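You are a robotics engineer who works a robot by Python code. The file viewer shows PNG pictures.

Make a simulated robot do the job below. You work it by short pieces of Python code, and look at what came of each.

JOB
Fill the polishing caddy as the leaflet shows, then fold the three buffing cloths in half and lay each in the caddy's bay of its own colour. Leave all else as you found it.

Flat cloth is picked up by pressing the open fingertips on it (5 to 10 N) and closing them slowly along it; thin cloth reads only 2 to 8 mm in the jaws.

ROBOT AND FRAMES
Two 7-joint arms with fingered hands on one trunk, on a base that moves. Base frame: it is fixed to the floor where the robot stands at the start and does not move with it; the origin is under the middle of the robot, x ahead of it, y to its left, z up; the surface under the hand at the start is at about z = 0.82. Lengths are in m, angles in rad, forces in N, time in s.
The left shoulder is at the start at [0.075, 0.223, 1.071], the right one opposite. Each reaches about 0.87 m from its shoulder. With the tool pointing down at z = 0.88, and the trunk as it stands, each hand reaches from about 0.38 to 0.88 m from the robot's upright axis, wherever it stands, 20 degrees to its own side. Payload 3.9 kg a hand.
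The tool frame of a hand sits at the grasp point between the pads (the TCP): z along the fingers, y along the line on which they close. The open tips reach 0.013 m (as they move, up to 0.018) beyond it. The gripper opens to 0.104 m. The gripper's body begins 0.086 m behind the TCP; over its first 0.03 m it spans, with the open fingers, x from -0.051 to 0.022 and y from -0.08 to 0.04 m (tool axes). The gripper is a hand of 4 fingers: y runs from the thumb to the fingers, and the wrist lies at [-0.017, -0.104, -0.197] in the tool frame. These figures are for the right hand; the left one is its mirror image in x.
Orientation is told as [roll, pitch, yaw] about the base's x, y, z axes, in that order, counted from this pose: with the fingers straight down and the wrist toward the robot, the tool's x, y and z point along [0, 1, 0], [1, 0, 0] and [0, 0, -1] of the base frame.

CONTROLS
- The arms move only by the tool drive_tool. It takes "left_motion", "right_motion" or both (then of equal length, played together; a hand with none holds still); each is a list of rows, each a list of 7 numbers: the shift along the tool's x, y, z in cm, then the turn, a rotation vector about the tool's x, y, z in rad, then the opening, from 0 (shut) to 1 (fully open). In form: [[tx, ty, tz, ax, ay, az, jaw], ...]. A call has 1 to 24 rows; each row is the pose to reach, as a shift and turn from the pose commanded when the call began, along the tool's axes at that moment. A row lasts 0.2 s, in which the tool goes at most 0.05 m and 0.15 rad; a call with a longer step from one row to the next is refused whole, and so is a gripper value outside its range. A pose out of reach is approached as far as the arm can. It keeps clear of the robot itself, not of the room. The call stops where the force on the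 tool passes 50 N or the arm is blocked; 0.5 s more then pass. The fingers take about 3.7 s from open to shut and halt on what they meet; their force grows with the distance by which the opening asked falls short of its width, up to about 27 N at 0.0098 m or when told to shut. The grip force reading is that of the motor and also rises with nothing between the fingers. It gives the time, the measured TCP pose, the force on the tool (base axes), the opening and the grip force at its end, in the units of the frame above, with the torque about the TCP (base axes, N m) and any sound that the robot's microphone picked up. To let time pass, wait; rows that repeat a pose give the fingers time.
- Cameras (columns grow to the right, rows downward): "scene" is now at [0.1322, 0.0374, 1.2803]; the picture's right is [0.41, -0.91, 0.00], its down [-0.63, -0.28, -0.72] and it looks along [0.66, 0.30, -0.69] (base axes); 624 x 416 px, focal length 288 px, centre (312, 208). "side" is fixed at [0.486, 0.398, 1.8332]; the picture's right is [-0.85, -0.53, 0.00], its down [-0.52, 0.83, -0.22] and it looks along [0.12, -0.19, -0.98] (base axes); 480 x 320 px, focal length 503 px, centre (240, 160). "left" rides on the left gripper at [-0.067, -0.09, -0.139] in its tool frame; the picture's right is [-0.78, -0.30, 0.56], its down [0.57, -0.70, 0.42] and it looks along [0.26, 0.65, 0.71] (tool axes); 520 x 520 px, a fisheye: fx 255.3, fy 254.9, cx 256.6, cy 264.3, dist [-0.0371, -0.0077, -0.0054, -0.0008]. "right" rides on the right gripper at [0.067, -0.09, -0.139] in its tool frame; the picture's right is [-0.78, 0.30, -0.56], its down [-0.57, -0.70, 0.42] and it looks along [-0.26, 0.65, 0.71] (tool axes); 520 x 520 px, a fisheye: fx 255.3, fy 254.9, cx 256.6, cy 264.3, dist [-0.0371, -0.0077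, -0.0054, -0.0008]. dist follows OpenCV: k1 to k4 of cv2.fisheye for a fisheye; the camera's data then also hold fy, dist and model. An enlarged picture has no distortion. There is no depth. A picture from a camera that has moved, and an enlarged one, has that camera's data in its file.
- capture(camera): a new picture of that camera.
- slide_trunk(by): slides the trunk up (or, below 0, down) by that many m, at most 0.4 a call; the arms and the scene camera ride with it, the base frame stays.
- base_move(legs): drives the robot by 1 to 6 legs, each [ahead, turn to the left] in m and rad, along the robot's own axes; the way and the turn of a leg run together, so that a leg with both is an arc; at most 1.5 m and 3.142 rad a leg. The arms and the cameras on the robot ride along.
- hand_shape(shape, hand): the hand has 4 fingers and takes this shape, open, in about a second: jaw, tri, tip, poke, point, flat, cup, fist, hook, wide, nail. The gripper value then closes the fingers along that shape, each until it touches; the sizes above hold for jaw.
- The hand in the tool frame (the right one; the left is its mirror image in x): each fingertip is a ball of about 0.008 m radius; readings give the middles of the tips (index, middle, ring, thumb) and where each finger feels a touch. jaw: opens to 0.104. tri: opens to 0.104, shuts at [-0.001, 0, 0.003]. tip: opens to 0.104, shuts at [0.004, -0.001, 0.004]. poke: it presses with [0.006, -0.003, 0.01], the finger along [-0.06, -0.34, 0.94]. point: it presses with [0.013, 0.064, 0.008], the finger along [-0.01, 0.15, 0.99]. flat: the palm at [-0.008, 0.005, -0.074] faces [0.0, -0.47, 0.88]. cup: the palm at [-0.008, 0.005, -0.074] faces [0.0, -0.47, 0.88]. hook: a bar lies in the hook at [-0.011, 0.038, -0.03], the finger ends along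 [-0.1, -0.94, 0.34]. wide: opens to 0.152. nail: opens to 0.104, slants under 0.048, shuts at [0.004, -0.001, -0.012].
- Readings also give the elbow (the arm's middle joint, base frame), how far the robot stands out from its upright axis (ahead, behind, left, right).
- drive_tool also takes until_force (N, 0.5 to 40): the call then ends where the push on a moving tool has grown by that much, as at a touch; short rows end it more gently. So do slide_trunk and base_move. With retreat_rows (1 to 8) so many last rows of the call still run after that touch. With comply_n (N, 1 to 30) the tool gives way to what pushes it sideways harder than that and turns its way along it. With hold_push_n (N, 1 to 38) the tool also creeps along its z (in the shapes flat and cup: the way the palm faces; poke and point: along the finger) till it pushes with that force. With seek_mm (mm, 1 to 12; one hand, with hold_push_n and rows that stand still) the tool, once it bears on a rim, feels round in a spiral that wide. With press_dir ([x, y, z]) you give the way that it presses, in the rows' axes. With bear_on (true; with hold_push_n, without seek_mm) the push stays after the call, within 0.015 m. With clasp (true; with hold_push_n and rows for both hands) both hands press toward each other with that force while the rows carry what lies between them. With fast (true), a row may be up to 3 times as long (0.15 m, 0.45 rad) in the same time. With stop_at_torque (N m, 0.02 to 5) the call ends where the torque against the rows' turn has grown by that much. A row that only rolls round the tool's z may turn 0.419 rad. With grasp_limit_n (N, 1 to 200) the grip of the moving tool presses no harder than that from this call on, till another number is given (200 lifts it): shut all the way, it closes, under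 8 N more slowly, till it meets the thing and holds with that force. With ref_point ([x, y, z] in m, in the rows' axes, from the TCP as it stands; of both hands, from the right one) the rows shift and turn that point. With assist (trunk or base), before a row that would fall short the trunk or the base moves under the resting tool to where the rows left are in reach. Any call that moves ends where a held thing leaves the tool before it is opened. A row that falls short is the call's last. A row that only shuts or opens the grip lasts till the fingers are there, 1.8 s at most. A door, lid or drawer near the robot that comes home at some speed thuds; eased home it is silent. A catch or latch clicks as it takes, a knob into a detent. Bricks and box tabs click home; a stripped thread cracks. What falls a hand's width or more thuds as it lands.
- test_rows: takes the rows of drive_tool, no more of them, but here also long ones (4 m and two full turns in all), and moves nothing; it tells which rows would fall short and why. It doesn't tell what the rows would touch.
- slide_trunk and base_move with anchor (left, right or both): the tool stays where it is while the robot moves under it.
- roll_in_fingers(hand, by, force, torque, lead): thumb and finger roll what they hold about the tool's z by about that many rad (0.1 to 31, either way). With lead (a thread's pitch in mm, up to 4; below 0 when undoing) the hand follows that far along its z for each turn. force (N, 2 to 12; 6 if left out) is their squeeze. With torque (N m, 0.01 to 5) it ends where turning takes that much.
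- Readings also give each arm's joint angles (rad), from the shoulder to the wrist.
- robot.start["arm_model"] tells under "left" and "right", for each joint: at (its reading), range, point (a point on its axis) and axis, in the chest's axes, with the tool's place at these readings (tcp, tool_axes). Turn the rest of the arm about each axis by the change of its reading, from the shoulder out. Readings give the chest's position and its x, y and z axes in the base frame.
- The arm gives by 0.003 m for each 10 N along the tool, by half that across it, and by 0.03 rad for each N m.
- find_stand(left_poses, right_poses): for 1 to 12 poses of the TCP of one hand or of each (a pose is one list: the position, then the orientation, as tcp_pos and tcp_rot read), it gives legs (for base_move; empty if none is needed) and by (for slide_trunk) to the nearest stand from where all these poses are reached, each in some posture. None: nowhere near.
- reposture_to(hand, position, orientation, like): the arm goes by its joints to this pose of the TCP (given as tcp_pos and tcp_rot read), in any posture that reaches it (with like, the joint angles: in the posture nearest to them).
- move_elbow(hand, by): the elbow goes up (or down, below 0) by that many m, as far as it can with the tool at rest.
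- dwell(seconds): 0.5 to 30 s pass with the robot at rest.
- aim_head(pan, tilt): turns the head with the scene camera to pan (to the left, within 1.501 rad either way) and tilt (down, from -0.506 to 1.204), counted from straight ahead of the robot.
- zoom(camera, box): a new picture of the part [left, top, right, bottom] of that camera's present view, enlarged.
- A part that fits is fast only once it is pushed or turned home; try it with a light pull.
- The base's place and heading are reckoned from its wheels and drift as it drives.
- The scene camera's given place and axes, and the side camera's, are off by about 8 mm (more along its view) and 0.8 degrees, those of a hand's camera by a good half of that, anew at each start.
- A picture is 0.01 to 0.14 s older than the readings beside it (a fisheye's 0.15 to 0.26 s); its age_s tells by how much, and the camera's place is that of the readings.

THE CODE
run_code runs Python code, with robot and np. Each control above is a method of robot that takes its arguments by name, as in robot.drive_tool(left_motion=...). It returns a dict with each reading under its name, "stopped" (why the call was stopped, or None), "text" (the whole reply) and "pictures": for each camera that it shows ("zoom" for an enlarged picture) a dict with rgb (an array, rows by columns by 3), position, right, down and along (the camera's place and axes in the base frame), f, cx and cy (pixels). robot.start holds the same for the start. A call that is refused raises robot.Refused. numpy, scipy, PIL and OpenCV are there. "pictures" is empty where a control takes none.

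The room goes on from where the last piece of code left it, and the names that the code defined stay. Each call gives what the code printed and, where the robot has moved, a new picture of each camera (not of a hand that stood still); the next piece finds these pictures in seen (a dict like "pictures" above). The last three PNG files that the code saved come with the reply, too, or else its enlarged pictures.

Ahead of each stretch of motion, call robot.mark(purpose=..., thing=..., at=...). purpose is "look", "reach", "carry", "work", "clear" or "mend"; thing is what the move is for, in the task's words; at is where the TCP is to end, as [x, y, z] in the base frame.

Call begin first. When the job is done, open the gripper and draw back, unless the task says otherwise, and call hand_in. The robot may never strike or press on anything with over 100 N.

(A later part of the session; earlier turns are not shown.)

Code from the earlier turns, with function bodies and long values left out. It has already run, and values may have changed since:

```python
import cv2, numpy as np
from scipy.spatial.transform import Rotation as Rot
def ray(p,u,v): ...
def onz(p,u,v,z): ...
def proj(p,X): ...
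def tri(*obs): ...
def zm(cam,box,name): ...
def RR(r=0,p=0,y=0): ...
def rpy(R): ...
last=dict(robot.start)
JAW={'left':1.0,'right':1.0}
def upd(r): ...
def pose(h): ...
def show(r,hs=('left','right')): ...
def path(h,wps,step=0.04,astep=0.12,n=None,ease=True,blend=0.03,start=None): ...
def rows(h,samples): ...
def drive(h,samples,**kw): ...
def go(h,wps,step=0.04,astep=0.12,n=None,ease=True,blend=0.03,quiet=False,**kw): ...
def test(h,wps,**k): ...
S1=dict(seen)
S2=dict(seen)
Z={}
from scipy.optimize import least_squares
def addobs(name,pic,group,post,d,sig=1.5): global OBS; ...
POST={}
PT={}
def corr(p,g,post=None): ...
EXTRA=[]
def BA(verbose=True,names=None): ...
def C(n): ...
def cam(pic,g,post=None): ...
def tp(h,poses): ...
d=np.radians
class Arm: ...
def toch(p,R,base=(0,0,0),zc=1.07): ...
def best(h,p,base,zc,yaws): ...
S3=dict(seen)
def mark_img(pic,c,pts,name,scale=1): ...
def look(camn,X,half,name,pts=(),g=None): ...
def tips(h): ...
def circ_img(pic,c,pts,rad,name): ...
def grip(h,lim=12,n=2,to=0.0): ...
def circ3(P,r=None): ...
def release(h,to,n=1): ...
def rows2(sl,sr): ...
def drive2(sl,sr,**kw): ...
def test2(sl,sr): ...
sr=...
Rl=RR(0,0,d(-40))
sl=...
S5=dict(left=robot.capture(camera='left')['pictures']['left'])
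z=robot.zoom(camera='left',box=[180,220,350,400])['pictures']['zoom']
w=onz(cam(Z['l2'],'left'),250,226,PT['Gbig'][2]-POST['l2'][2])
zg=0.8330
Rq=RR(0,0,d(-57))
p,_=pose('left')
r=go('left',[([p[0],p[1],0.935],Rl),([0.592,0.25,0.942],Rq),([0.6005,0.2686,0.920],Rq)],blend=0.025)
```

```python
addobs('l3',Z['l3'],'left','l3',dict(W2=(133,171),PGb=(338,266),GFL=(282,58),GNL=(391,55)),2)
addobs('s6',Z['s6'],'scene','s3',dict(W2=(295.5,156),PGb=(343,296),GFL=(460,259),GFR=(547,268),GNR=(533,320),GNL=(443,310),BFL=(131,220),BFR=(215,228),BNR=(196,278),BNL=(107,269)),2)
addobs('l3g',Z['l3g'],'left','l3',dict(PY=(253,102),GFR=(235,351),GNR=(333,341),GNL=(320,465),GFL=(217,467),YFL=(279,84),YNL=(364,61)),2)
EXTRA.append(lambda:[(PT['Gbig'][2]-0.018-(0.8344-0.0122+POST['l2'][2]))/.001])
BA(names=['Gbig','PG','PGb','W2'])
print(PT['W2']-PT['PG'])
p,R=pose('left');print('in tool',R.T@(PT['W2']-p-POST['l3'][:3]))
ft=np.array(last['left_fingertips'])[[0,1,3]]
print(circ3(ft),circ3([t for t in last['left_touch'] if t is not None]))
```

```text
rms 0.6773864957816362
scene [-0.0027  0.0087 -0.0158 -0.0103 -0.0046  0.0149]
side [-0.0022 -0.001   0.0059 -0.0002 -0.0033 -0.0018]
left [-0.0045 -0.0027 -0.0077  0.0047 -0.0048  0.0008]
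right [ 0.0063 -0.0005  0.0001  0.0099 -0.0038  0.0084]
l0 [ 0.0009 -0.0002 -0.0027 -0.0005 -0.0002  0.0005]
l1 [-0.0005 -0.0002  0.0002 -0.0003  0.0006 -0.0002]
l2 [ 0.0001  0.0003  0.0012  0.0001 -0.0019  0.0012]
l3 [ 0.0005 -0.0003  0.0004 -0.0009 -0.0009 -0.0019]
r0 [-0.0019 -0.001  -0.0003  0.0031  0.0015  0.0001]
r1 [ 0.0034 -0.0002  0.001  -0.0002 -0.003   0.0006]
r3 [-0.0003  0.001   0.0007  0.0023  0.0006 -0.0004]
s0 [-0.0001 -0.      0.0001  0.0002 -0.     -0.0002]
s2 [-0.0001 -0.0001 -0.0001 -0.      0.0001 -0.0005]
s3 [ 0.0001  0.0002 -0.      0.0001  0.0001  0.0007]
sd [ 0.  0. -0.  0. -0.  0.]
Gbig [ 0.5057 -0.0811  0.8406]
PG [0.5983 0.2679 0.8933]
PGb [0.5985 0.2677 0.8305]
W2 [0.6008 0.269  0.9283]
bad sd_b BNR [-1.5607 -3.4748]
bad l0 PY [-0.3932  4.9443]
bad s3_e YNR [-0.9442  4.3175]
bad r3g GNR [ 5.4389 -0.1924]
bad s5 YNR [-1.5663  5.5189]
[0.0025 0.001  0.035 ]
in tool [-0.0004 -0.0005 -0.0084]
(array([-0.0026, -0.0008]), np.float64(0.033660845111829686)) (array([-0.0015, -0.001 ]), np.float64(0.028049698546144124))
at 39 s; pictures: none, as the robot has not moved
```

```python
p,R=pose('left')
q=p-np.array([0.0025,0.001,0])
r=go('left',[([q[0],q[1],0.910],Rq),([q[0],q[1],0.8405],Rq)],step=0.005,blend=0.001,until_force=4,ease=False)
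print(r['left_touch'])
if r['left_tcp_pos'][2]<0.846:
    robot.mark(purpose='clear',thing='large green wheel',at=[q[0],q[1],0.93])
    r=release('left',0.585)
z=look('scene',PT['PG']+[0,0,-0.04],35,'c.png',[PT['PG'],PT['PGb']])
p,R=pose('left')
for y in(-30,-45,-60,-75):
    Rb=RR(0,0,d(y))
    print(y,test('left',[([p[0],p[1],0.935],R,0.6),([0.335,-0.055,0.94],Rb,0.7),([0.321,-0.072,0.885],Rb,0.7),([0.321,-0.072,0.836],Rb,0.69)]))
print(PT['Bbig'],PT['GbarT'],PT['C2'])
```

```text
t 42.3 stopped: None
  left pos [0.5983, 0.2684, 0.8408] rot [0.003, -0.004, -0.992] F [-0.6, -0.4, 1.7] T [-0.03, -0.08, -0.01] gap 0.0482 gf 12.0
[[-0.0087, 0.0259, 0.0044], [0.009, 0.0255, 0.0032], None, [0.0009, -0.0286, 0.0024]]
t 43.7 stopped: None
  left pos [0.5967, 0.2695, 0.84] rot [0.002, -0.002, -0.992] F [-2.9, 1.7, -0.2] T [0.02, -0.02, -0.01] gap 0.0605 gf 0.0
scene c.png [[290.8, 150.7], [319.5, 235.6]]
-30 every row is in reach
left fingertips at the last pose, as now bent (base frame): [[0.349, -0.1, 0.832], [0.361, -0.083, 0.832], [0.33, -0.043, 0.89], [0.287, -0.052, 0.834]]
-45 every row is in reach
left fingertips at the last pose, as now bent (base frame): [[0.341, -0.106, 0.832], [0.357, -0.093, 0.832], [0.338, -0.046, 0.89], [0.293, -0.044, 0.834]]
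-60 every row is in reach
left fingertips at the last pose, as now bent (base frame): [[0.331, -0.11, 0.832], [0.351, -0.101, 0.832], [0.344, -0.051, 0.89], [0.301, -0.038, 0.834]]
-75 every row is in reach
left fingertips at the last pose, as now bent (base frame): [[0.321, -0.112, 0.832], [0.342, -0.108, 0.832], [0.348, -0.058, 0.89], [0.311, -0.034, 0.834]]
[ 0.3217 -0.0721  0.8406] [ 0.3217 -0.1382  0.8869] [ 0.2514 -0.0404  0.837 ]
at 44 s; pictures: scene, left, side, c.png
```

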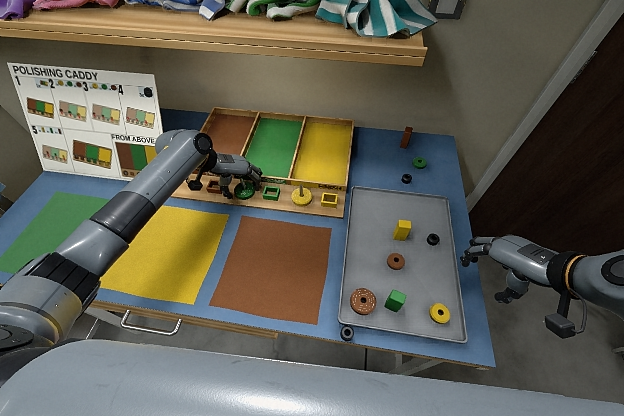

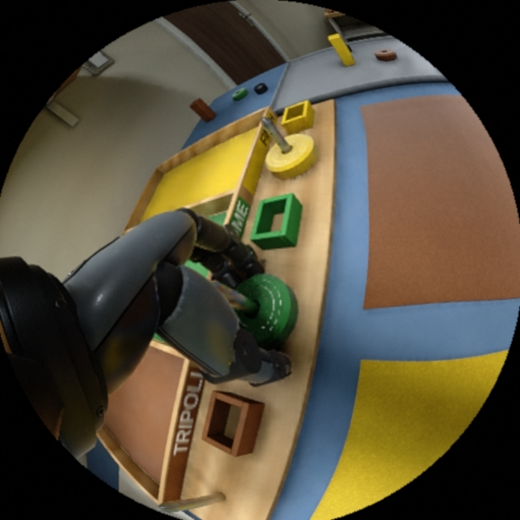

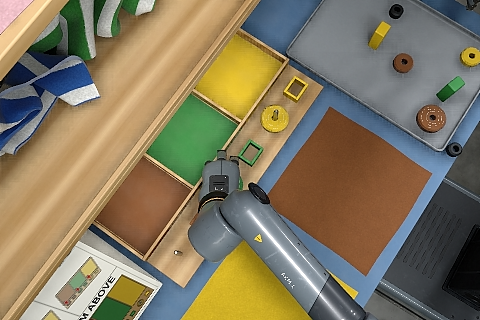

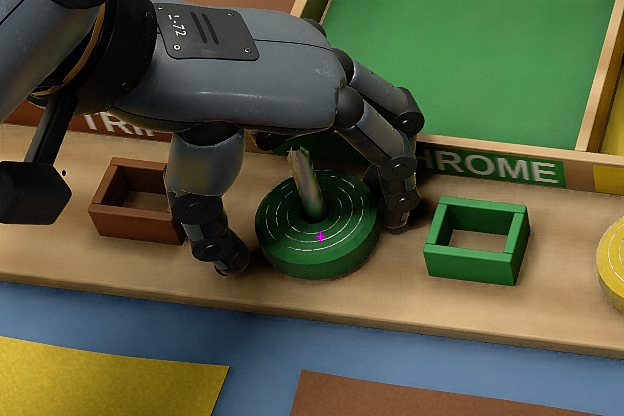

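```python
c=C('s3_b')
print('Gbar',[onz(c,*u,0.885)[:2] for u in[(308,105),(374,133),(357,179),(290,150)]])
print('rim',[onz(c,*u,0.830)[:2] for u in[(160,281),(400,320),(80,268),(46,240),(55,120)]])
c=C('s3_a')
print('Ybar',[onz(c,*u,0.885)[:2] for u in[(297,47),(361,53),(362,94),(295,88)]])
c=C('s4_c')
print('Bbar',[onz(c,*u,0.881)[:2] for u in[(256,37),(299,44),(290,79),(246,71)]])
```

```text
Gbar [array([ 0.3371, -0.1292]), array([ 0.3277, -0.1566]), array([ 0.3072, -0.148 ]), array([ 0.3165, -0.1206])]
rim [array([ 0.2707, -0.0734]), array([ 0.2658, -0.1769]), array([ 0.2724, -0.0381]), array([ 0.2828, -0.0224]), array([ 0.3379, -0.0235])]
Ybar [array([ 0.5139, -0.1509]), array([ 0.5136, -0.1804]), array([ 0.491 , -0.1789]), array([ 0.4911, -0.1487])]
Bbar [array([ 0.8735, -0.1951]), array([ 0.8701, -0.2163]), array([ 0.8429, -0.2095]), array([ 0.8468, -0.1883])]
at 44 s; pictures: none, as the robot has not moved
```

```python
p,R=pose('left')
robot.mark(purpose='reach',thing='large brown wheel',at=[0.322,-0.072,0.836])
Rb=RR(0,0,d(-40))
s=[(p+[-0.001,0.0007,0.008],R,0.585),(p+[-0.0015,0.001,0.03],R,0.585)]
s+=path('left',[([p[0]-.002,p[1],0.94],R,0.6),([0.335,-0.055,0.945],Rb,0.66),([0.3217,-0.072,0.895],Rb,0.66)],blend=0.02,start=s[-1])
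r=drive('left',s);show(r,('left',))
Z['l4']=look('left',PT['Bbig'],60,'a.png',[PT['Bbig']])
Z['sd_x']=zm('side',[165,70,325,270],'b.png')
Z['s7']=zm('scene',[170,160,350,225],'c.png')
```

```text
t 48.0 stopped: None
  left pos [0.3216, -0.0729, 0.8952] rot [0.0, 0.007, -0.705] F [0.0, 0.1, 0.4] T [0.02, 0.02, -0.01] gap 0.0673 gf 0.1
left a.png [[238.2, 225.5]]
at 48 s; pictures: scene, left, side, a.png, b.png, c.png
```

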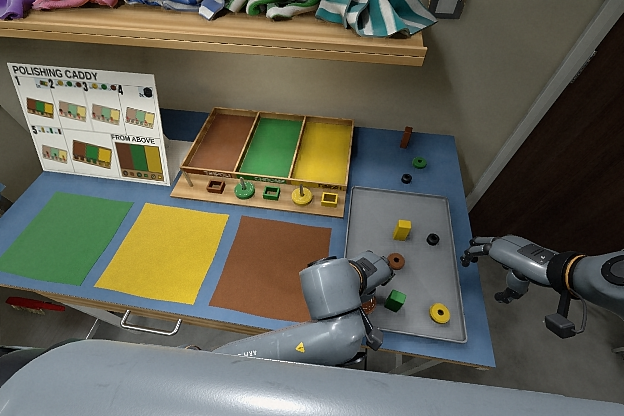

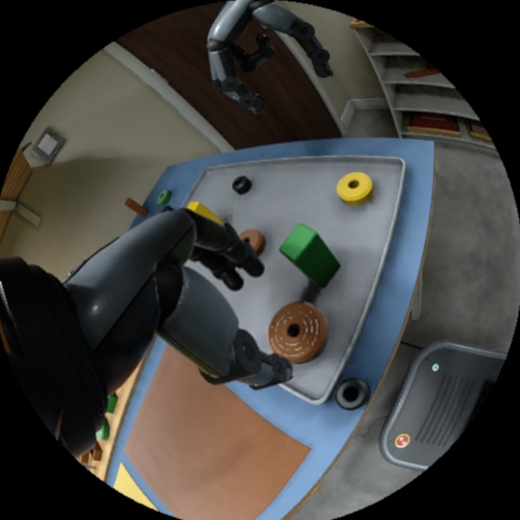

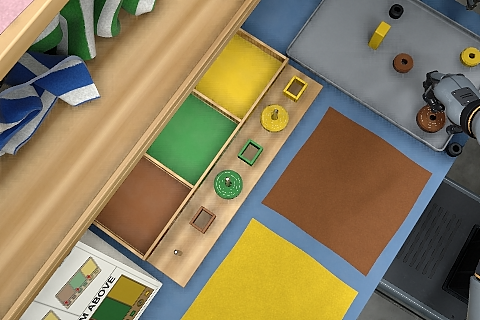

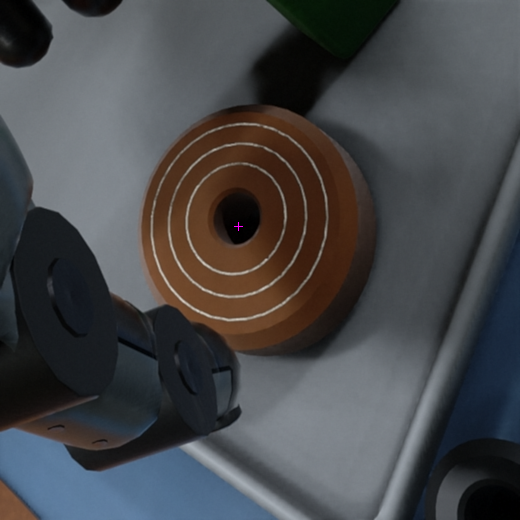

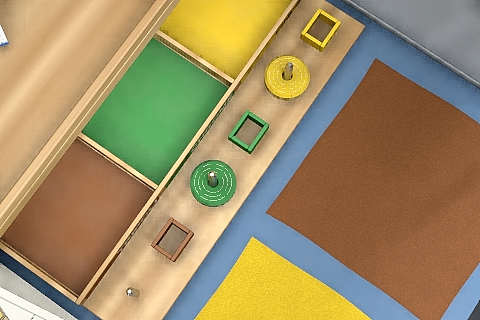

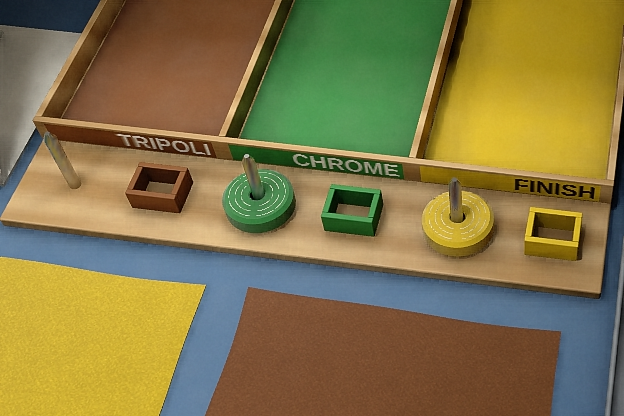

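```python
CADN=[k for k in PT if k[:2] in('PY','PG','PB','pl') or (len(k)==3 and k[0] in 'YGB' and k[1:] in('FL','FR','NL','NR'))]
BOX={'Y':('sd_y',[230,65,350,145]),'G':('sd_g',[175,130,295,210]),'B':('sd_b',[130,200,265,290])}
CADT=np.zeros(3);CC=np.array([0.6,0.24,0])
def cad(X):
    X=PT[X] if isinstance(X,str) else np.array(X)
    return CC+Rot.from_euler('z',CADT[2]).as_matrix()@(X-CC)+[CADT[0],CADT[1],0]
def match(a,b,u,half,srch=40):
    u=np.round(u).astype(int);T=a[max(0,u[1]-half):u[1]+half,max(0,u[0]-half):u[0]+half];ox,oy=max(0,u[0]-half),max(0,u[1]-half)
    x0,y0=max(0,ox-srch),max(0,oy-srch)
    M=cv2.matchTemplate(b[y0:u[1]+half+srch,x0:u[0]+half+srch],T,cv2.TM_CCOEFF_NORMED)
    _,v,_,l=cv2.minMaxLoc(M);l=np.array(l,float);i,j=int(l[1]),int(l[0])
    if 0<i<M.shape[0]-1 and 0<j<M.shape[1]-1:
        l[0]+=0.5*(M[i,j-1]-M[i,j+1])/(M[i,j-1]-2*M[i,j]+M[i,j+1]);l[1]+=0.5*(M[i-1,j]-M[i+1,j])/(M[i-1,j]-2*M[i,j]+M[i+1,j])
    return l+[x0-ox,y0-oy],v
def caddy_shift(apply=True,thr=0.8):
    global CADT
    A=[];B=[]
    for s,(n,box) in BOX.items():
        z=robot.zoom(camera='side',box=box)['pictures']['zoom'];c=C(n)
        X=np.mean([PT[s+k] for k in('FL','FR','NL','NR')],axis=0);u=proj(c,X)
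        du,v=match(Z[n]['rgb'],z['rgb'],u,58 if s!='B' else 54)
        Y=onz(c,*(u+du),X[2]);print(s,np.round((Y-X)[:2]*1000,1),round(v,2))
        if v>thr:A.append(X);B.append(Y)
    if apply and len(A)>=2:
        A=np.array(A)-CC;B=np.array(B)-CC
        f=lambda x:((Rot.from_euler('z',x[2]).as_matrix()@A.T).T+[x[0],x[1],0]-B)[:,:2].ravel()
        CADT=least_squares(f,np.zeros(3)).x;print('CADT',CADT)
caddy_shift()
print(cad('PY'),cad('PG'),cad('PB'))
w=onz(cam(Z['l4'],'left'),237.5,217,PT['Bbig'][2]-0.001);print(w)
Rb=RR(0,0,d(-40))
r=go('left',[([w[0],w[1],0.8365],Rb,0.66)],step=0.012,until_force=3)
if not r['stopped']:
    r=grip('left',12,1)
```

```text
Y [ 4.6 -2.5] 0.97
G [ 3.9 -2.4] 0.99
B [ 3.3 -2.3] 0.96
CADT [ 0.0037 -0.0024  0.0039]
[0.5953 0.1008 0.8932] [0.6019 0.2655 0.8933] [0.6097 0.4305 0.893 ]
[ 0.3232 -0.0739  0.8396]
t 50.7 stopped: None
  left pos [0.3238, -0.0737, 0.837] rot [0.0, -0.005, -0.696] F [-0.1, 0.3, 0.1] T [-0.03, -0.01, -0.01] gap 0.0673 gf 0.0
t 52.4 stopped: None
  left pos [0.3238, -0.0737, 0.8371] rot [0.0, -0.005, -0.698] F [-0.1, 0.4, 0.3] T [-0.03, 0.0, 0.0] gap 0.049 gf 11.7
[[-0.0098, 0.0314, 0.0038], [0.0108, 0.031, 0.0032], [0.0299, -0.0075, -0.0599], [-0.0005, -0.034, 0.0028]] [('left_touch', [[-0.0083, 0.0264, 0.0039], [0.0094, 0.0254, 0.003], None, [0.0003, -0.028, 0.0023]])]
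at 52 s; pictures: scene, left, side, 174_zoom.png, 175_zoom.png, 176_zoom.png
```

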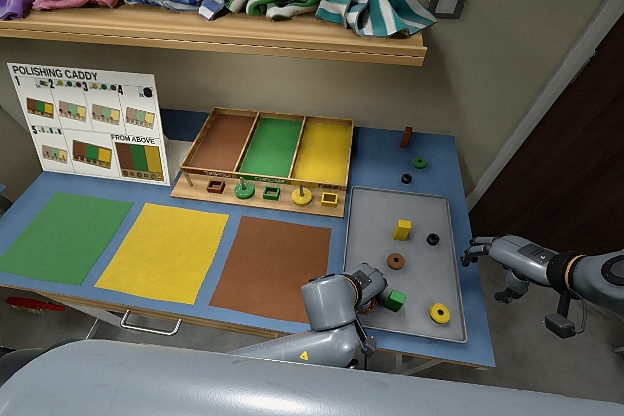

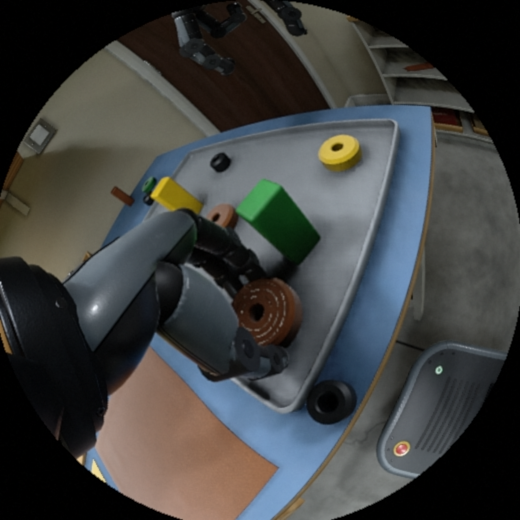

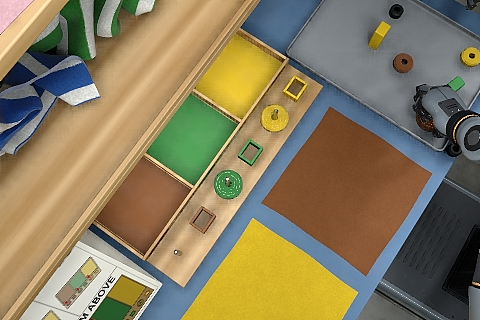

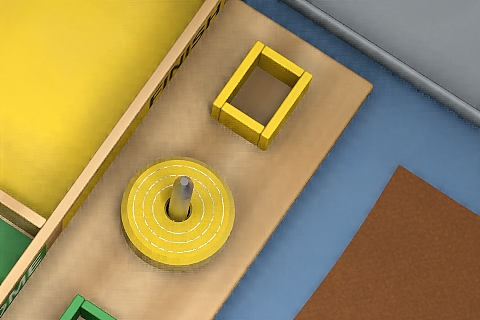

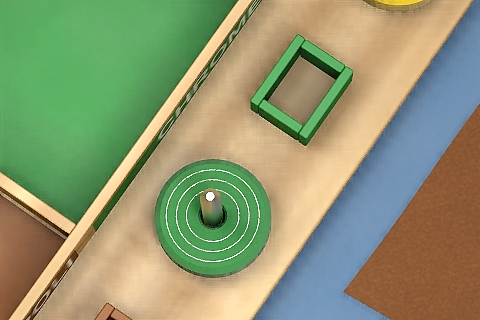

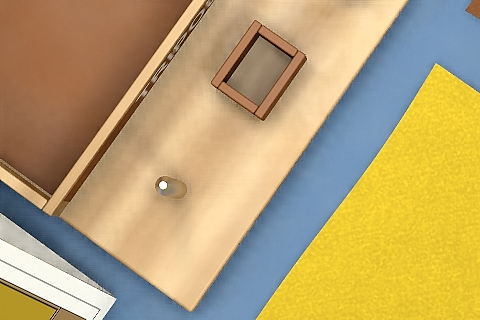

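```python
c3=cam(S3['scene'],'scene','s3');c_s0=cam(S1['scene'],'scene','s0');c_sd=cam(S2['side'],'side')
def plane(c,u1,u2):
    o,a=ray(c,*u1);_,b=ray(c,*u2);n=np.cross(a,b);n/=np.linalg.norm(n);return n,n@o
def line_at(p1,p2,y):
    A=np.array([p1[0][[0,2]],p2[0][[0,2]]]);return np.linalg.solve(A,[p1[1]-p1[0][1]*y,p2[1]-p2[0][1]*y])
pa=plane(c3,(0,34),(421,64));pb=plane(c_s0,(300,1),(605,22));pc=plane(c_sd,(0,320),(255,0))
for y in(-.1,.2,.5):print(y,line_at(pa,pb,y),line_at(pa,pc,y))
o,dd=ray(c3,421,64);print('shelf end',o+dd*(0.69-o[0])/dd[0])
robot.mark(purpose='carry',thing='large brown wheel',at=[0.61,0.43,0.848])
Rq=RR(0,0,d(-65))
p,_=pose('left');t=cad('PB')
wp=[([p[0],p[1],0.93],Rb),([0.53,0.35,0.935],RR(0,0,d(-58))),([t[0]-0.012,t[1]-0.008,0.928],Rq),([t[0]-0.0005,t[1]+0.0005,0.920],Rq)]
print(test('left',wp))
```

```text
-0.1 [0.6564 1.1927] [0.6571 1.1923]
0.2 [0.6758 1.1902] [0.6797 1.1882]
0.5 [0.6952 1.1877] [0.7023 1.184 ]
shelf end [ 0.69   -0.1369  1.1742]
every row is in reach
left fingertips at the last pose, as now bent (base frame): [[0.612, 0.399, 0.916], [0.631, 0.409, 0.917], [0.632, 0.451, 0.98], [0.593, 0.463, 0.917]]
at 52 s; pictures: scene, side
```

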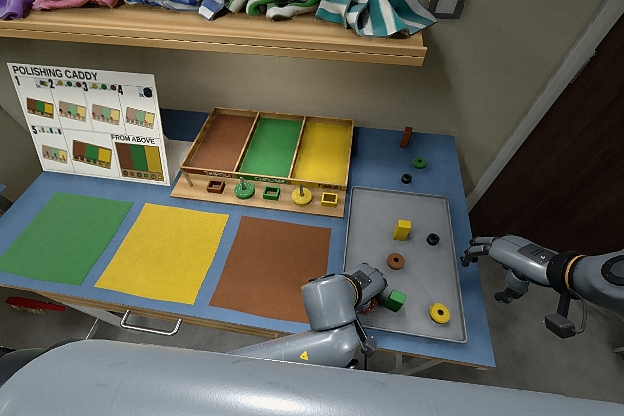

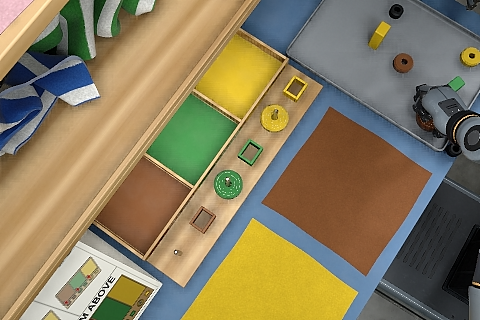

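```python
r=go('left',wp,blend=0.025)
print(r['left_fingertips'],r['left_touch'])
Z['l5']=look('left',cad('PB')+[0,0,-0.01],65,'a.png')
Z['s8']=look('scene',cad('PB'),35,'b.png')
Z['l5g']=look('left',(cad('BFL')+cad('PG'))/2,70,'c.png')
```

```text
t 56.5 stopped: None
  left pos [0.608, 0.4313, 0.92] rot [0.0, 0.005, -1.131] F [0.1, 0.2, -0.1] T [-0.02, 0.02, -0.01] gap 0.0479 gf 11.9
[[-0.0098, 0.0314, 0.0038], [0.0107, 0.0305, 0.0042], [0.0288, -0.0051, -0.0641], [0.0008, -0.0339, 0.0039]] [[-0.009, 0.0274, 0.0036], [0.0091, 0.0259, 0.0033], None, [-0.0002, -0.0278, 0.002]]
at 56 s; pictures: scene, left, side, a.png, b.png, c.png
```

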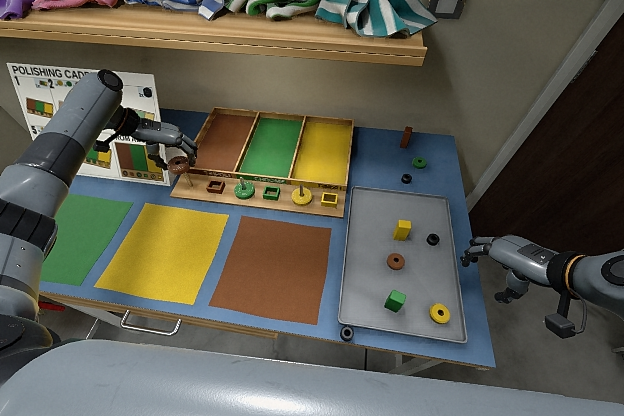

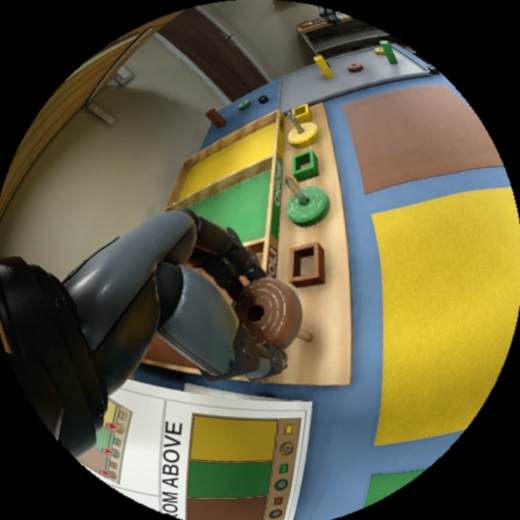

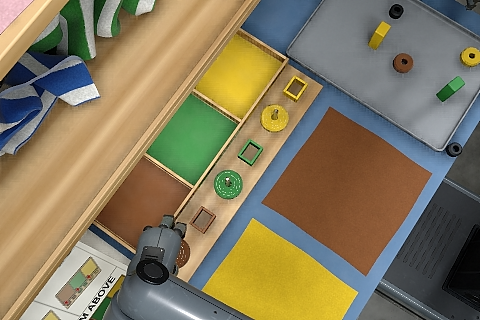

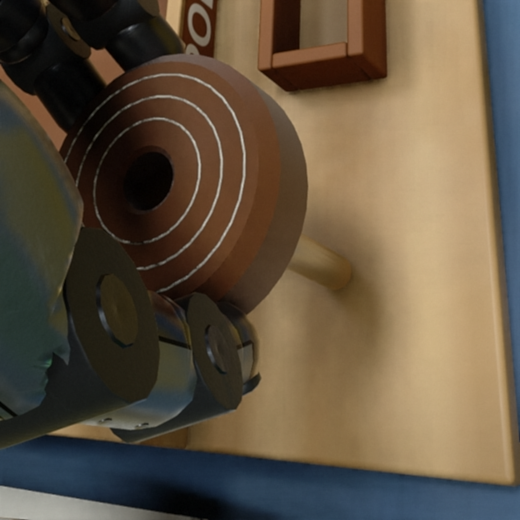

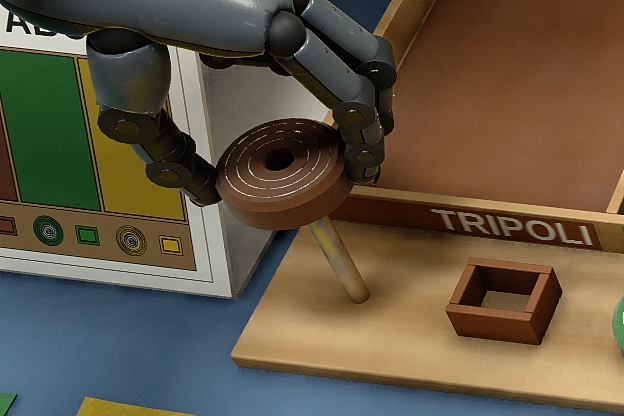

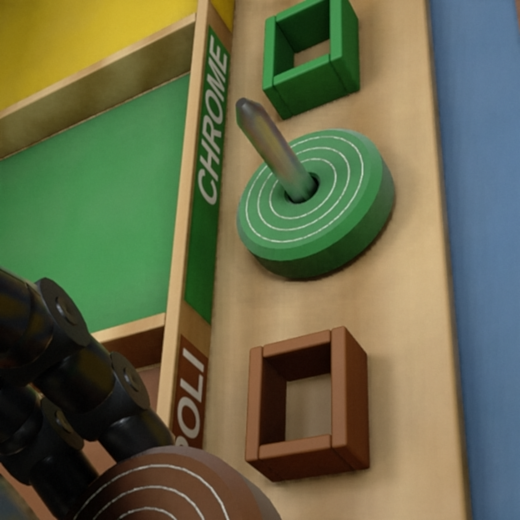

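```python
def fit(g,views,sig=2.0,pts=cad):
    """views: list of (pic,{name:(u,v)}); returns a function pic->corrected camera"""
    sp=np.array([.003]*3+[.004]*3) if g in('left','right') else np.array([.001]*3+[.002]*3)
    def cc(pic,e):
        POST['_t']=e;return cam(pic,g,'_t')
    def f(e):
        res=list(e/sp)
        for pic,dd in views:
            c=cc(pic,e)
            for k,uv in dd.items(): res+=list((proj(c,pts(k))-uv)/sig)
        return np.array(res)
    s=least_squares(f,np.zeros(6),x_scale=.003,loss='soft_l1',f_scale=2)
    print(g,'corr',s.x,'res',np.round(f(s.x)[6:]*sig,1))
    e=s.x.copy();return lambda pic:cc(pic,e)
fl=fit('left',[(Z['l5'],dict(PBb=(338,275),BFL=(258,69),BNL=(363,53),plNL=(517,484))),(Z['l5g'],dict(PG=(242,101),BFR=(249,348),BNR=(343,326),BNL=(347,446),BFL=(246,461),GFL=(263,86),GNL=(343,56)))])
fs=fit('scene',[(Z['s8'],dict(PBb=(359,294),BFL=(470,257),BFR=(554,266),BNR=(532,317),BNL=(446,307),plNL=(231,354)))])
W,res=tri((fl(Z['l5']),148,179),(fs(Z['s8']),279,159));print(W,res,W-cad('PB'))
```

```text
left corr [ 0.0017 -0.0008 -0.0017  0.001  -0.0003  0.0005] res [-4.  -1.9  3.   2.  -0.   0.6 -0.2  1.   1.4 -0.9  2.2 -0.  -1.2 -2.2
 -0.8 -0.9  1.9  0.8 -0.4  2.7 -2.4 -0.9]
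scene corr [-0.      0.0001 -0.      0.0001 -0.0001  0.0001] res [ 0.7 -1.2 -0.2 -0.1 -1.  -0.5  0.5  0.2 -0.3  1.3  0.2  0.2]
[0.6077 0.4316 0.9274] [0.0002 0.0002] [-0.002   0.0011  0.0344]
at 56 s; pictures: none, as the robot has not moved
```

```python
p,R=pose('left')
q=p-(W-cad('PB'))*[1,1,0]
zt=p[2]-(W[2]-0.017-cad('PBb')[2])+0.005;print(zt)
r=go('left',[([q[0],q[1],0.910],Rq),([q[0],q[1],zt],Rq)],step=0.005,blend=0.001,until_force=3,ease=False)
print(r['left_touch'])
if r['left_tcp_pos'][2]<0.856:
    robot.mark(purpose='clear',thing='large brown wheel',at=[q[0],q[1],0.93])
    r=release('left',0.55);print(r['left_touch'] if 'left_touch' in r else None)
z=look('scene',cad('PB')+[0,0,-0.04],35,'c.png',[cad('PB'),cad('PBb')])
```

```text
0.8453065201233749
t 59.9 stopped: None
  left pos [0.6099, 0.4303, 0.8453] rot [-0.003, -0.004, -1.138] F [0.0, 0.5, 0.0] T [-0.04, -0.01, 0.0] gap 0.0479 gf 11.5
[[-0.0094, 0.0275, 0.0036], [0.009, 0.0267, 0.0046], None, [0.0001, -0.0277, 0.0029]]
t 61.2 stopped: None
  left pos [0.6099, 0.4306, 0.8455] rot [-0.003, -0.004, -1.138] F [0.0, 0.2, 0.1] T [0.0, -0.01, 0.0] gap 0.0576 gf 0.2
None
scene c.png [[282.0, 153.6], [329.6, 238.9]]
at 61 s; pictures: scene, left, side, c.png
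```

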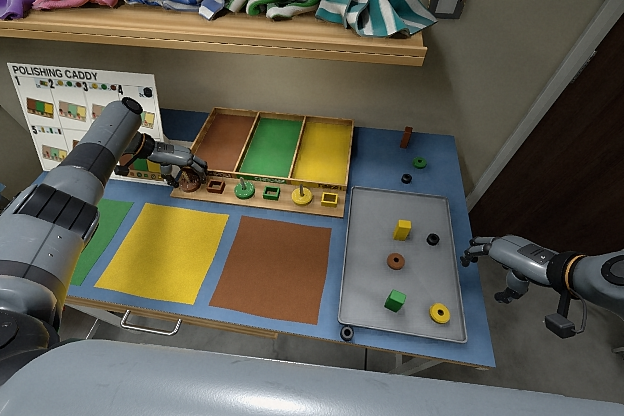

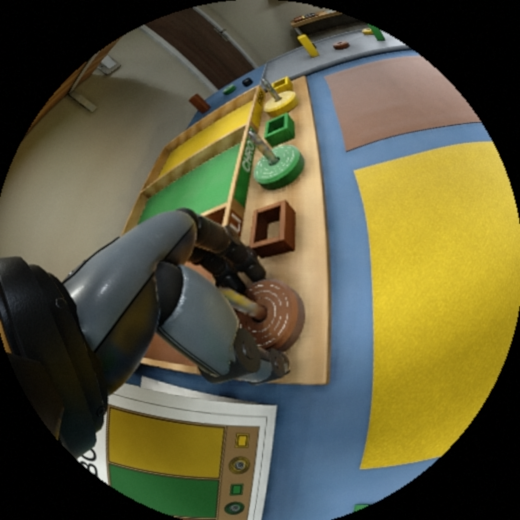

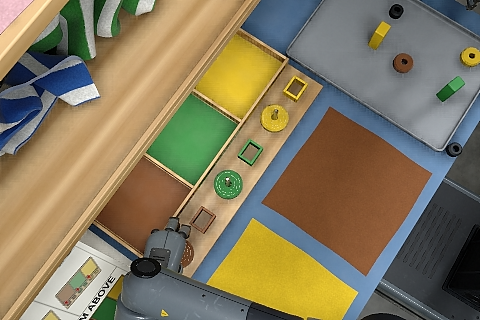

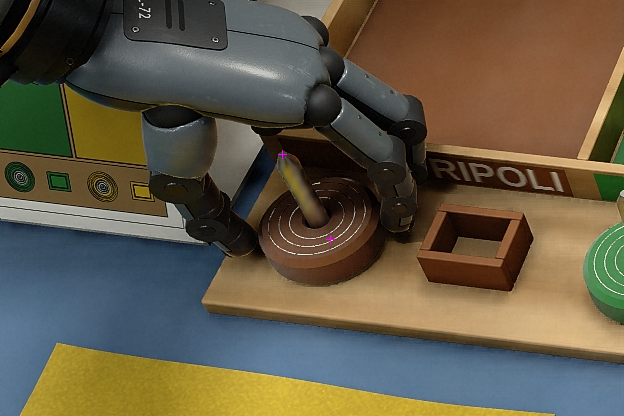

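```python
p,R=pose('left');t=PT['Bsm']
robot.mark(purpose='reach',thing='small brown wheel',at=[t[0],t[1],0.836])
Rb=RR(0,0,d(-55))
wp=[([p[0],p[1],0.925],R,0.55),([0.55,0.33,0.94],R,0.55),([t[0]+.005,t[1]+0.02,0.94],Rb,0.53),([t[0],t[1],0.885],Rb,0.53)]
tx=test('left',wp+[([t[0],t[1],0.836],Rb,0.53)]);print(tx)
if tx.startswith('every'):
    r=go('left',wp,blend=0.015)
    Z['l6']=look('left',PT['Bsm'],50,'a.png',[PT['Bsm']])
```

```text
every row is in reach
left fingertips at the last pose, as now bent (base frame): [[0.443, -0.186, 0.831], [0.46, -0.174, 0.831], [0.451, -0.129, 0.893], [0.408, -0.12, 0.832]]
t 65.7 stopped: None
  left pos [0.4298, -0.1515, 0.8835] rot [0.002, 0.002, -0.956] F [-0.3, 0.5, 0.2] T [-0.05, -0.04, 0.01] gap 0.0562 gf 0.1
left a.png [[239.3, 232.5]]
at 66 s; pictures: scene, left, side, a.png
```

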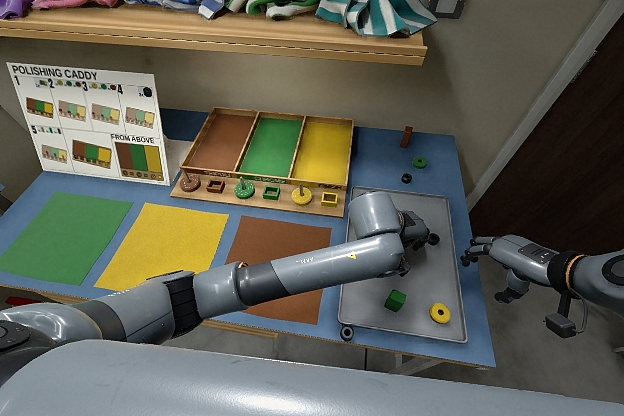

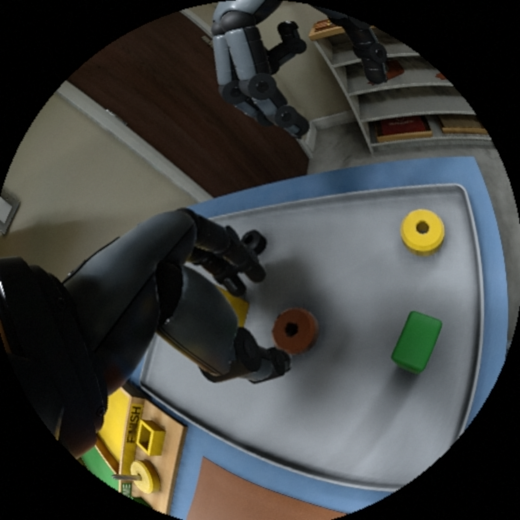

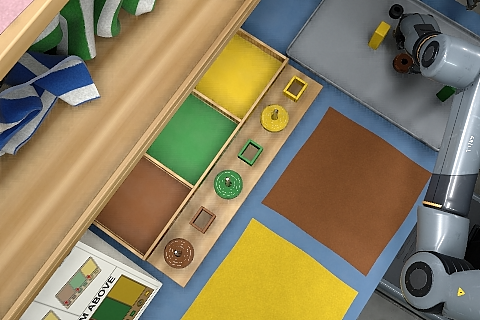

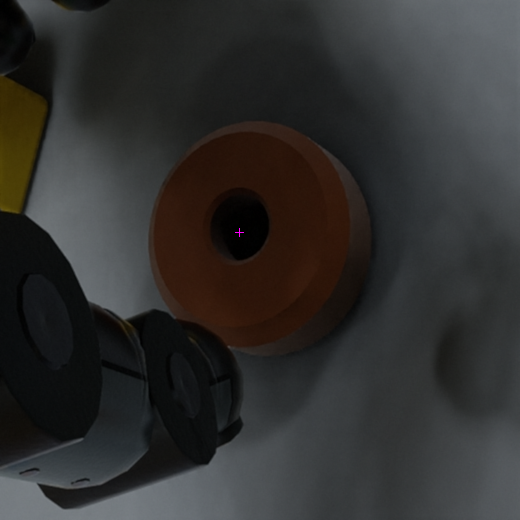

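```python
w=onz(cam(Z['l6'],'left'),239,225,PT['Bsm'][2]-0.001);print(w)
r=go('left',[([w[0],w[1],0.8362],Rb,0.53)],step=0.012,until_force=3)
r=grip('left',12,1)
def holding(h,lo,hi): 
    return lo<last[h+'_finger_gap']<hi and last[h+'_grasp_force']>5
assert holding('left',0.028,0.042)
robot.mark(purpose='carry',thing='small brown wheel',at=[0.61,0.43,0.862])
p,_=pose('left');t=cad('PB');Rq=RR(0,0,d(-60))
sl=path('left',[([p[0],p[1],0.93],Rb),([0.55,0.33,0.935],Rq),([t[0]-0.012,t[1]-0.008,0.928],Rq),([0.6099,0.4303,0.918],Rq)],blend=0.025)
y=PT['Ysm'];Rk=RR(0,0,d(30))
pr,Rr=pose('right')
sr=[(pr,Rr,JAW['right'])]*(len(sl)-6)+path('right',[([y[0]+.004,y[1]-.006,0.915],Rk,0.54),([y[0]-0.003,y[1],0.885],Rk,0.53)],n=6)
tx=test2(sl,sr);print(tx)
if tx.startswith('every'):
    r=drive2(sl,sr)
    print(r['left_fingertips'],r['left_touch'])
    Z['l7']=look('left',cad('PB')+[0,0,-0.01],65,'a.png')
    Z['s9']=look('scene',cad('PB'),35,'b.png')
    Z['l7g']=look('left',(cad('BFL')+cad('PG'))/2,70,'c.png')
```

```text
[ 0.429  -0.1524  0.8377]
t 68.0 stopped: None
  left pos [0.4295, -0.1523, 0.836] rot [0.001, 0.001, -0.958] F [-0.1, 0.0, -0.1] T [0.02, -0.02, 0.01] gap 0.0562 gf 0.0
t 69.7 stopped: None
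  left pos [0.4295, -0.1524, 0.8364] rot [0.001, 0.001, -0.958] F [-0.2, 0.2, 0.2] T [0.0, -0.03, 0.01] gap 0.0356 gf 8.3
[[-0.0085, 0.0236, 0.004], [0.011, 0.0229, 0.0039], [0.0306, -0.007, -0.0593], [-0.0006, -0.0278, 0.004]] [('left_touch', [[-0.0074, 0.0194, 0.0041], [0.0093, 0.0166, 0.0045], None, [-0.0022, -0.0205, 0.0025]])]
every row is in reach
left fingertips at the last pose, as now bent (base frame): [[0.615, 0.405, 0.913], [0.632, 0.416, 0.913], [0.633, 0.451, 0.975], [0.597, 0.454, 0.913]]
right fingertips at the last pose, as now bent (base frame): [[0.339, -0.211, 0.881], [0.349, -0.229, 0.881], [0.319, -0.268, 0.939], [0.276, -0.259, 0.882]]
t 74.0 stopped: None
  left pos [0.6117, 0.4299, 0.9164] rot [-0.004, -0.004, -1.051] F [-0.3, 0.0, 0.0] T [0.01, -0.06, 0.03] gap 0.0342 gf 8.2
  right pos [0.3101, -0.2388, 0.8853] rot [-0.002, 0.002, 0.529] F [0.2, -0.4, 0.1] T [0.05, 0.02, 0.03] gap 0.0558 gf 0.2
[[-0.0085, 0.0236, 0.004], [0.011, 0.0229, 0.0039], [0.0304, -0.0056, -0.064], [-0.0001, -0.0277, 0.0029]] [[-0.007, 0.0194, 0.0036], [0.0086, 0.0183, 0.0039], None, [-0.0014, -0.0209, 0.0026]]
at 74 s; pictures: scene, right, left, side, a.png, b.png, c.png
```

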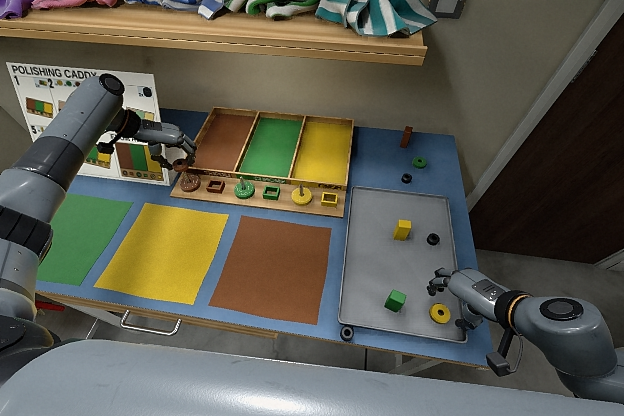

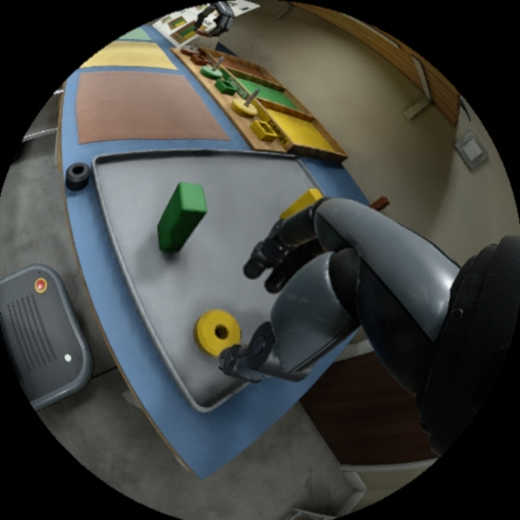

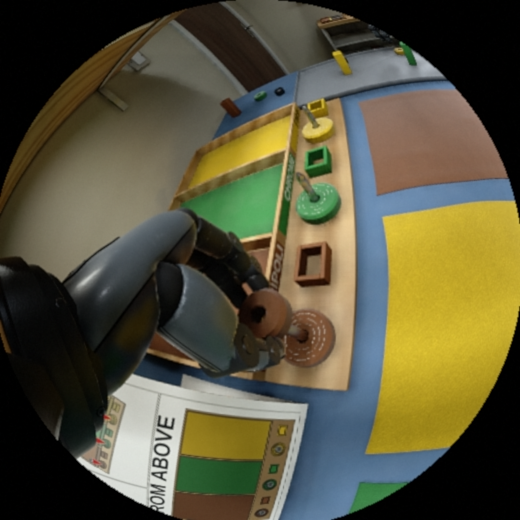

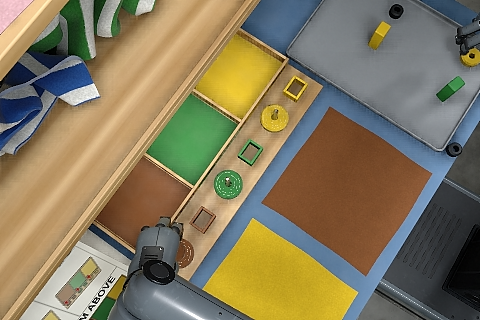

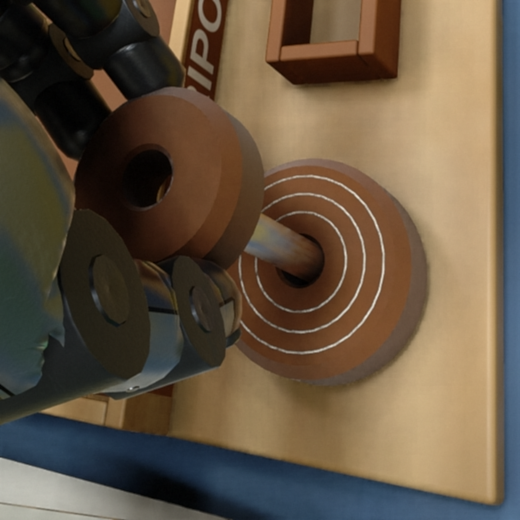

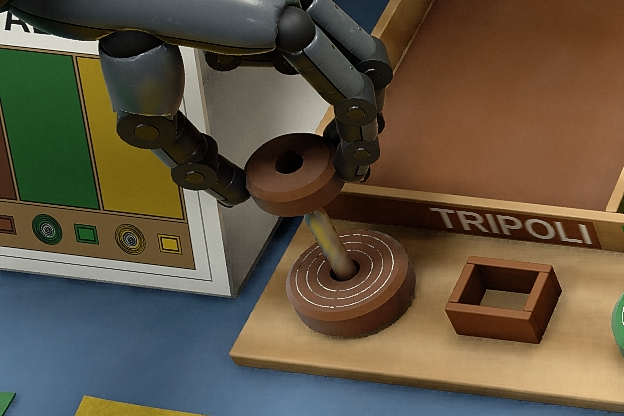

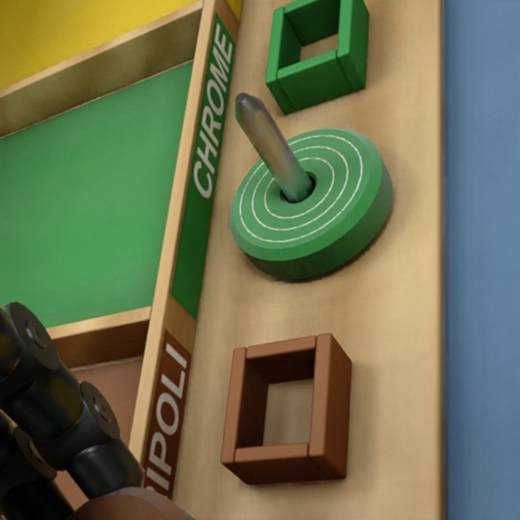

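```python
fl=fit('left',[(Z['l7'],dict(BFL=(266,60),BNL=(375,55),plNL=(500,504))),(Z['l7g'],dict(PG=(242,97),BFR=(234,349),BNR=(331,333),BNL=(323,456),BFL=(221,461),GFL=(266,79),GNL=(349,52)))])
fs=fit('scene',[(Z['s9'],dict(BFL=(469,256),BFR=(553,265),BNR=(531,316),BNL=(445,306),plNL=(230,352)))])
W,res=tri((fl(Z['l7']),148,178),(fs(Z['s9']),289,162));print(W,res,W-cad('PB'))
def insert(h,W,peg,thick,stack,drop=0.001,open_to=0.45,thing=''):
    p,R=pose(h);q=p-(W-cad(peg))*[1,1,0]
    zt=p[2]-(W[2]-(thick-0.001)-(cad(peg+'b')[2]+stack))+drop
    z1=p[2]-max(0.003,(W[2]-(thick-0.001)-cad(peg)[2])-0.007);print('target',q,z1,zt)
    r=go(h,[([q[0],q[1],z1],R),([q[0],q[1],zt],R)],step=0.005,blend=0.001,until_force=3,ease=False)
    print(r.get(h+'_touch'))
    if r[h+'_tcp_pos'][2]<zt+0.005:
        robot.mark(purpose='clear',thing=thing,at=[q[0],q[1],0.93])
        r=release(h,open_to)
    return r
assert np.linalg.norm((W-cad('PB'))[:2])<0.006
r=insert('left',W,'PB',0.016,0.018,thing='small brown wheel',open_to=0.43)
z=look('scene',cad('PB')+[0,0,-0.03],35,'c.png')
Z['r4']=look('right',PT['Ysm'],50,'a.png',[PT['Ysm']])
```

```text
left corr [ 0.0006 -0.0006 -0.0016  0.0016  0.0007 -0.0006] res [ 2.5  2.8 -1.4 -1.8 -2.   0.5  1.4 -1.8  1.1 -0.4 -2.5 -2.6  0.6 -1.
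  2.5  3.2 -0.2  3.1 -1.  -0.6]
scene corr [-0.      0.      0.     -0.     -0.0001  0.0003] res [ 0.  -0.5 -0.7 -0.9  0.7 -0.2 -0.2  0.9  0.1  0.8]
[0.6104 0.4299 0.9213] [0.0001 0.0001] [ 0.0007 -0.0005  0.0283]
target [0.611  0.4304 0.9164] 0.9100779878154497 0.8597750717177159
t 76.8 stopped: None
  left pos [0.6106, 0.43, 0.8594] rot [-0.004, -0.002, -1.051] F [-1.3, -0.4, 0.5] T [0.0, 0.01, 0.0] gap 0.0335 gf 8.0
[[-0.008, 0.0198, 0.0042], [0.0097, 0.0174, 0.0042], None, [-0.0021, -0.0198, 0.0031]]
t 78.3 stopped: None
  left pos [0.6105, 0.4312, 0.8597] rot [-0.002, -0.002, -1.049] F [-0.3, 0.1, 0.1] T [0.0, -0.03, 0.01] gap 0.0446 gf 0.1
right a.png [[275.1, 232.2]]
at 78 s; pictures: scene, left, side, c.png, a.png
```

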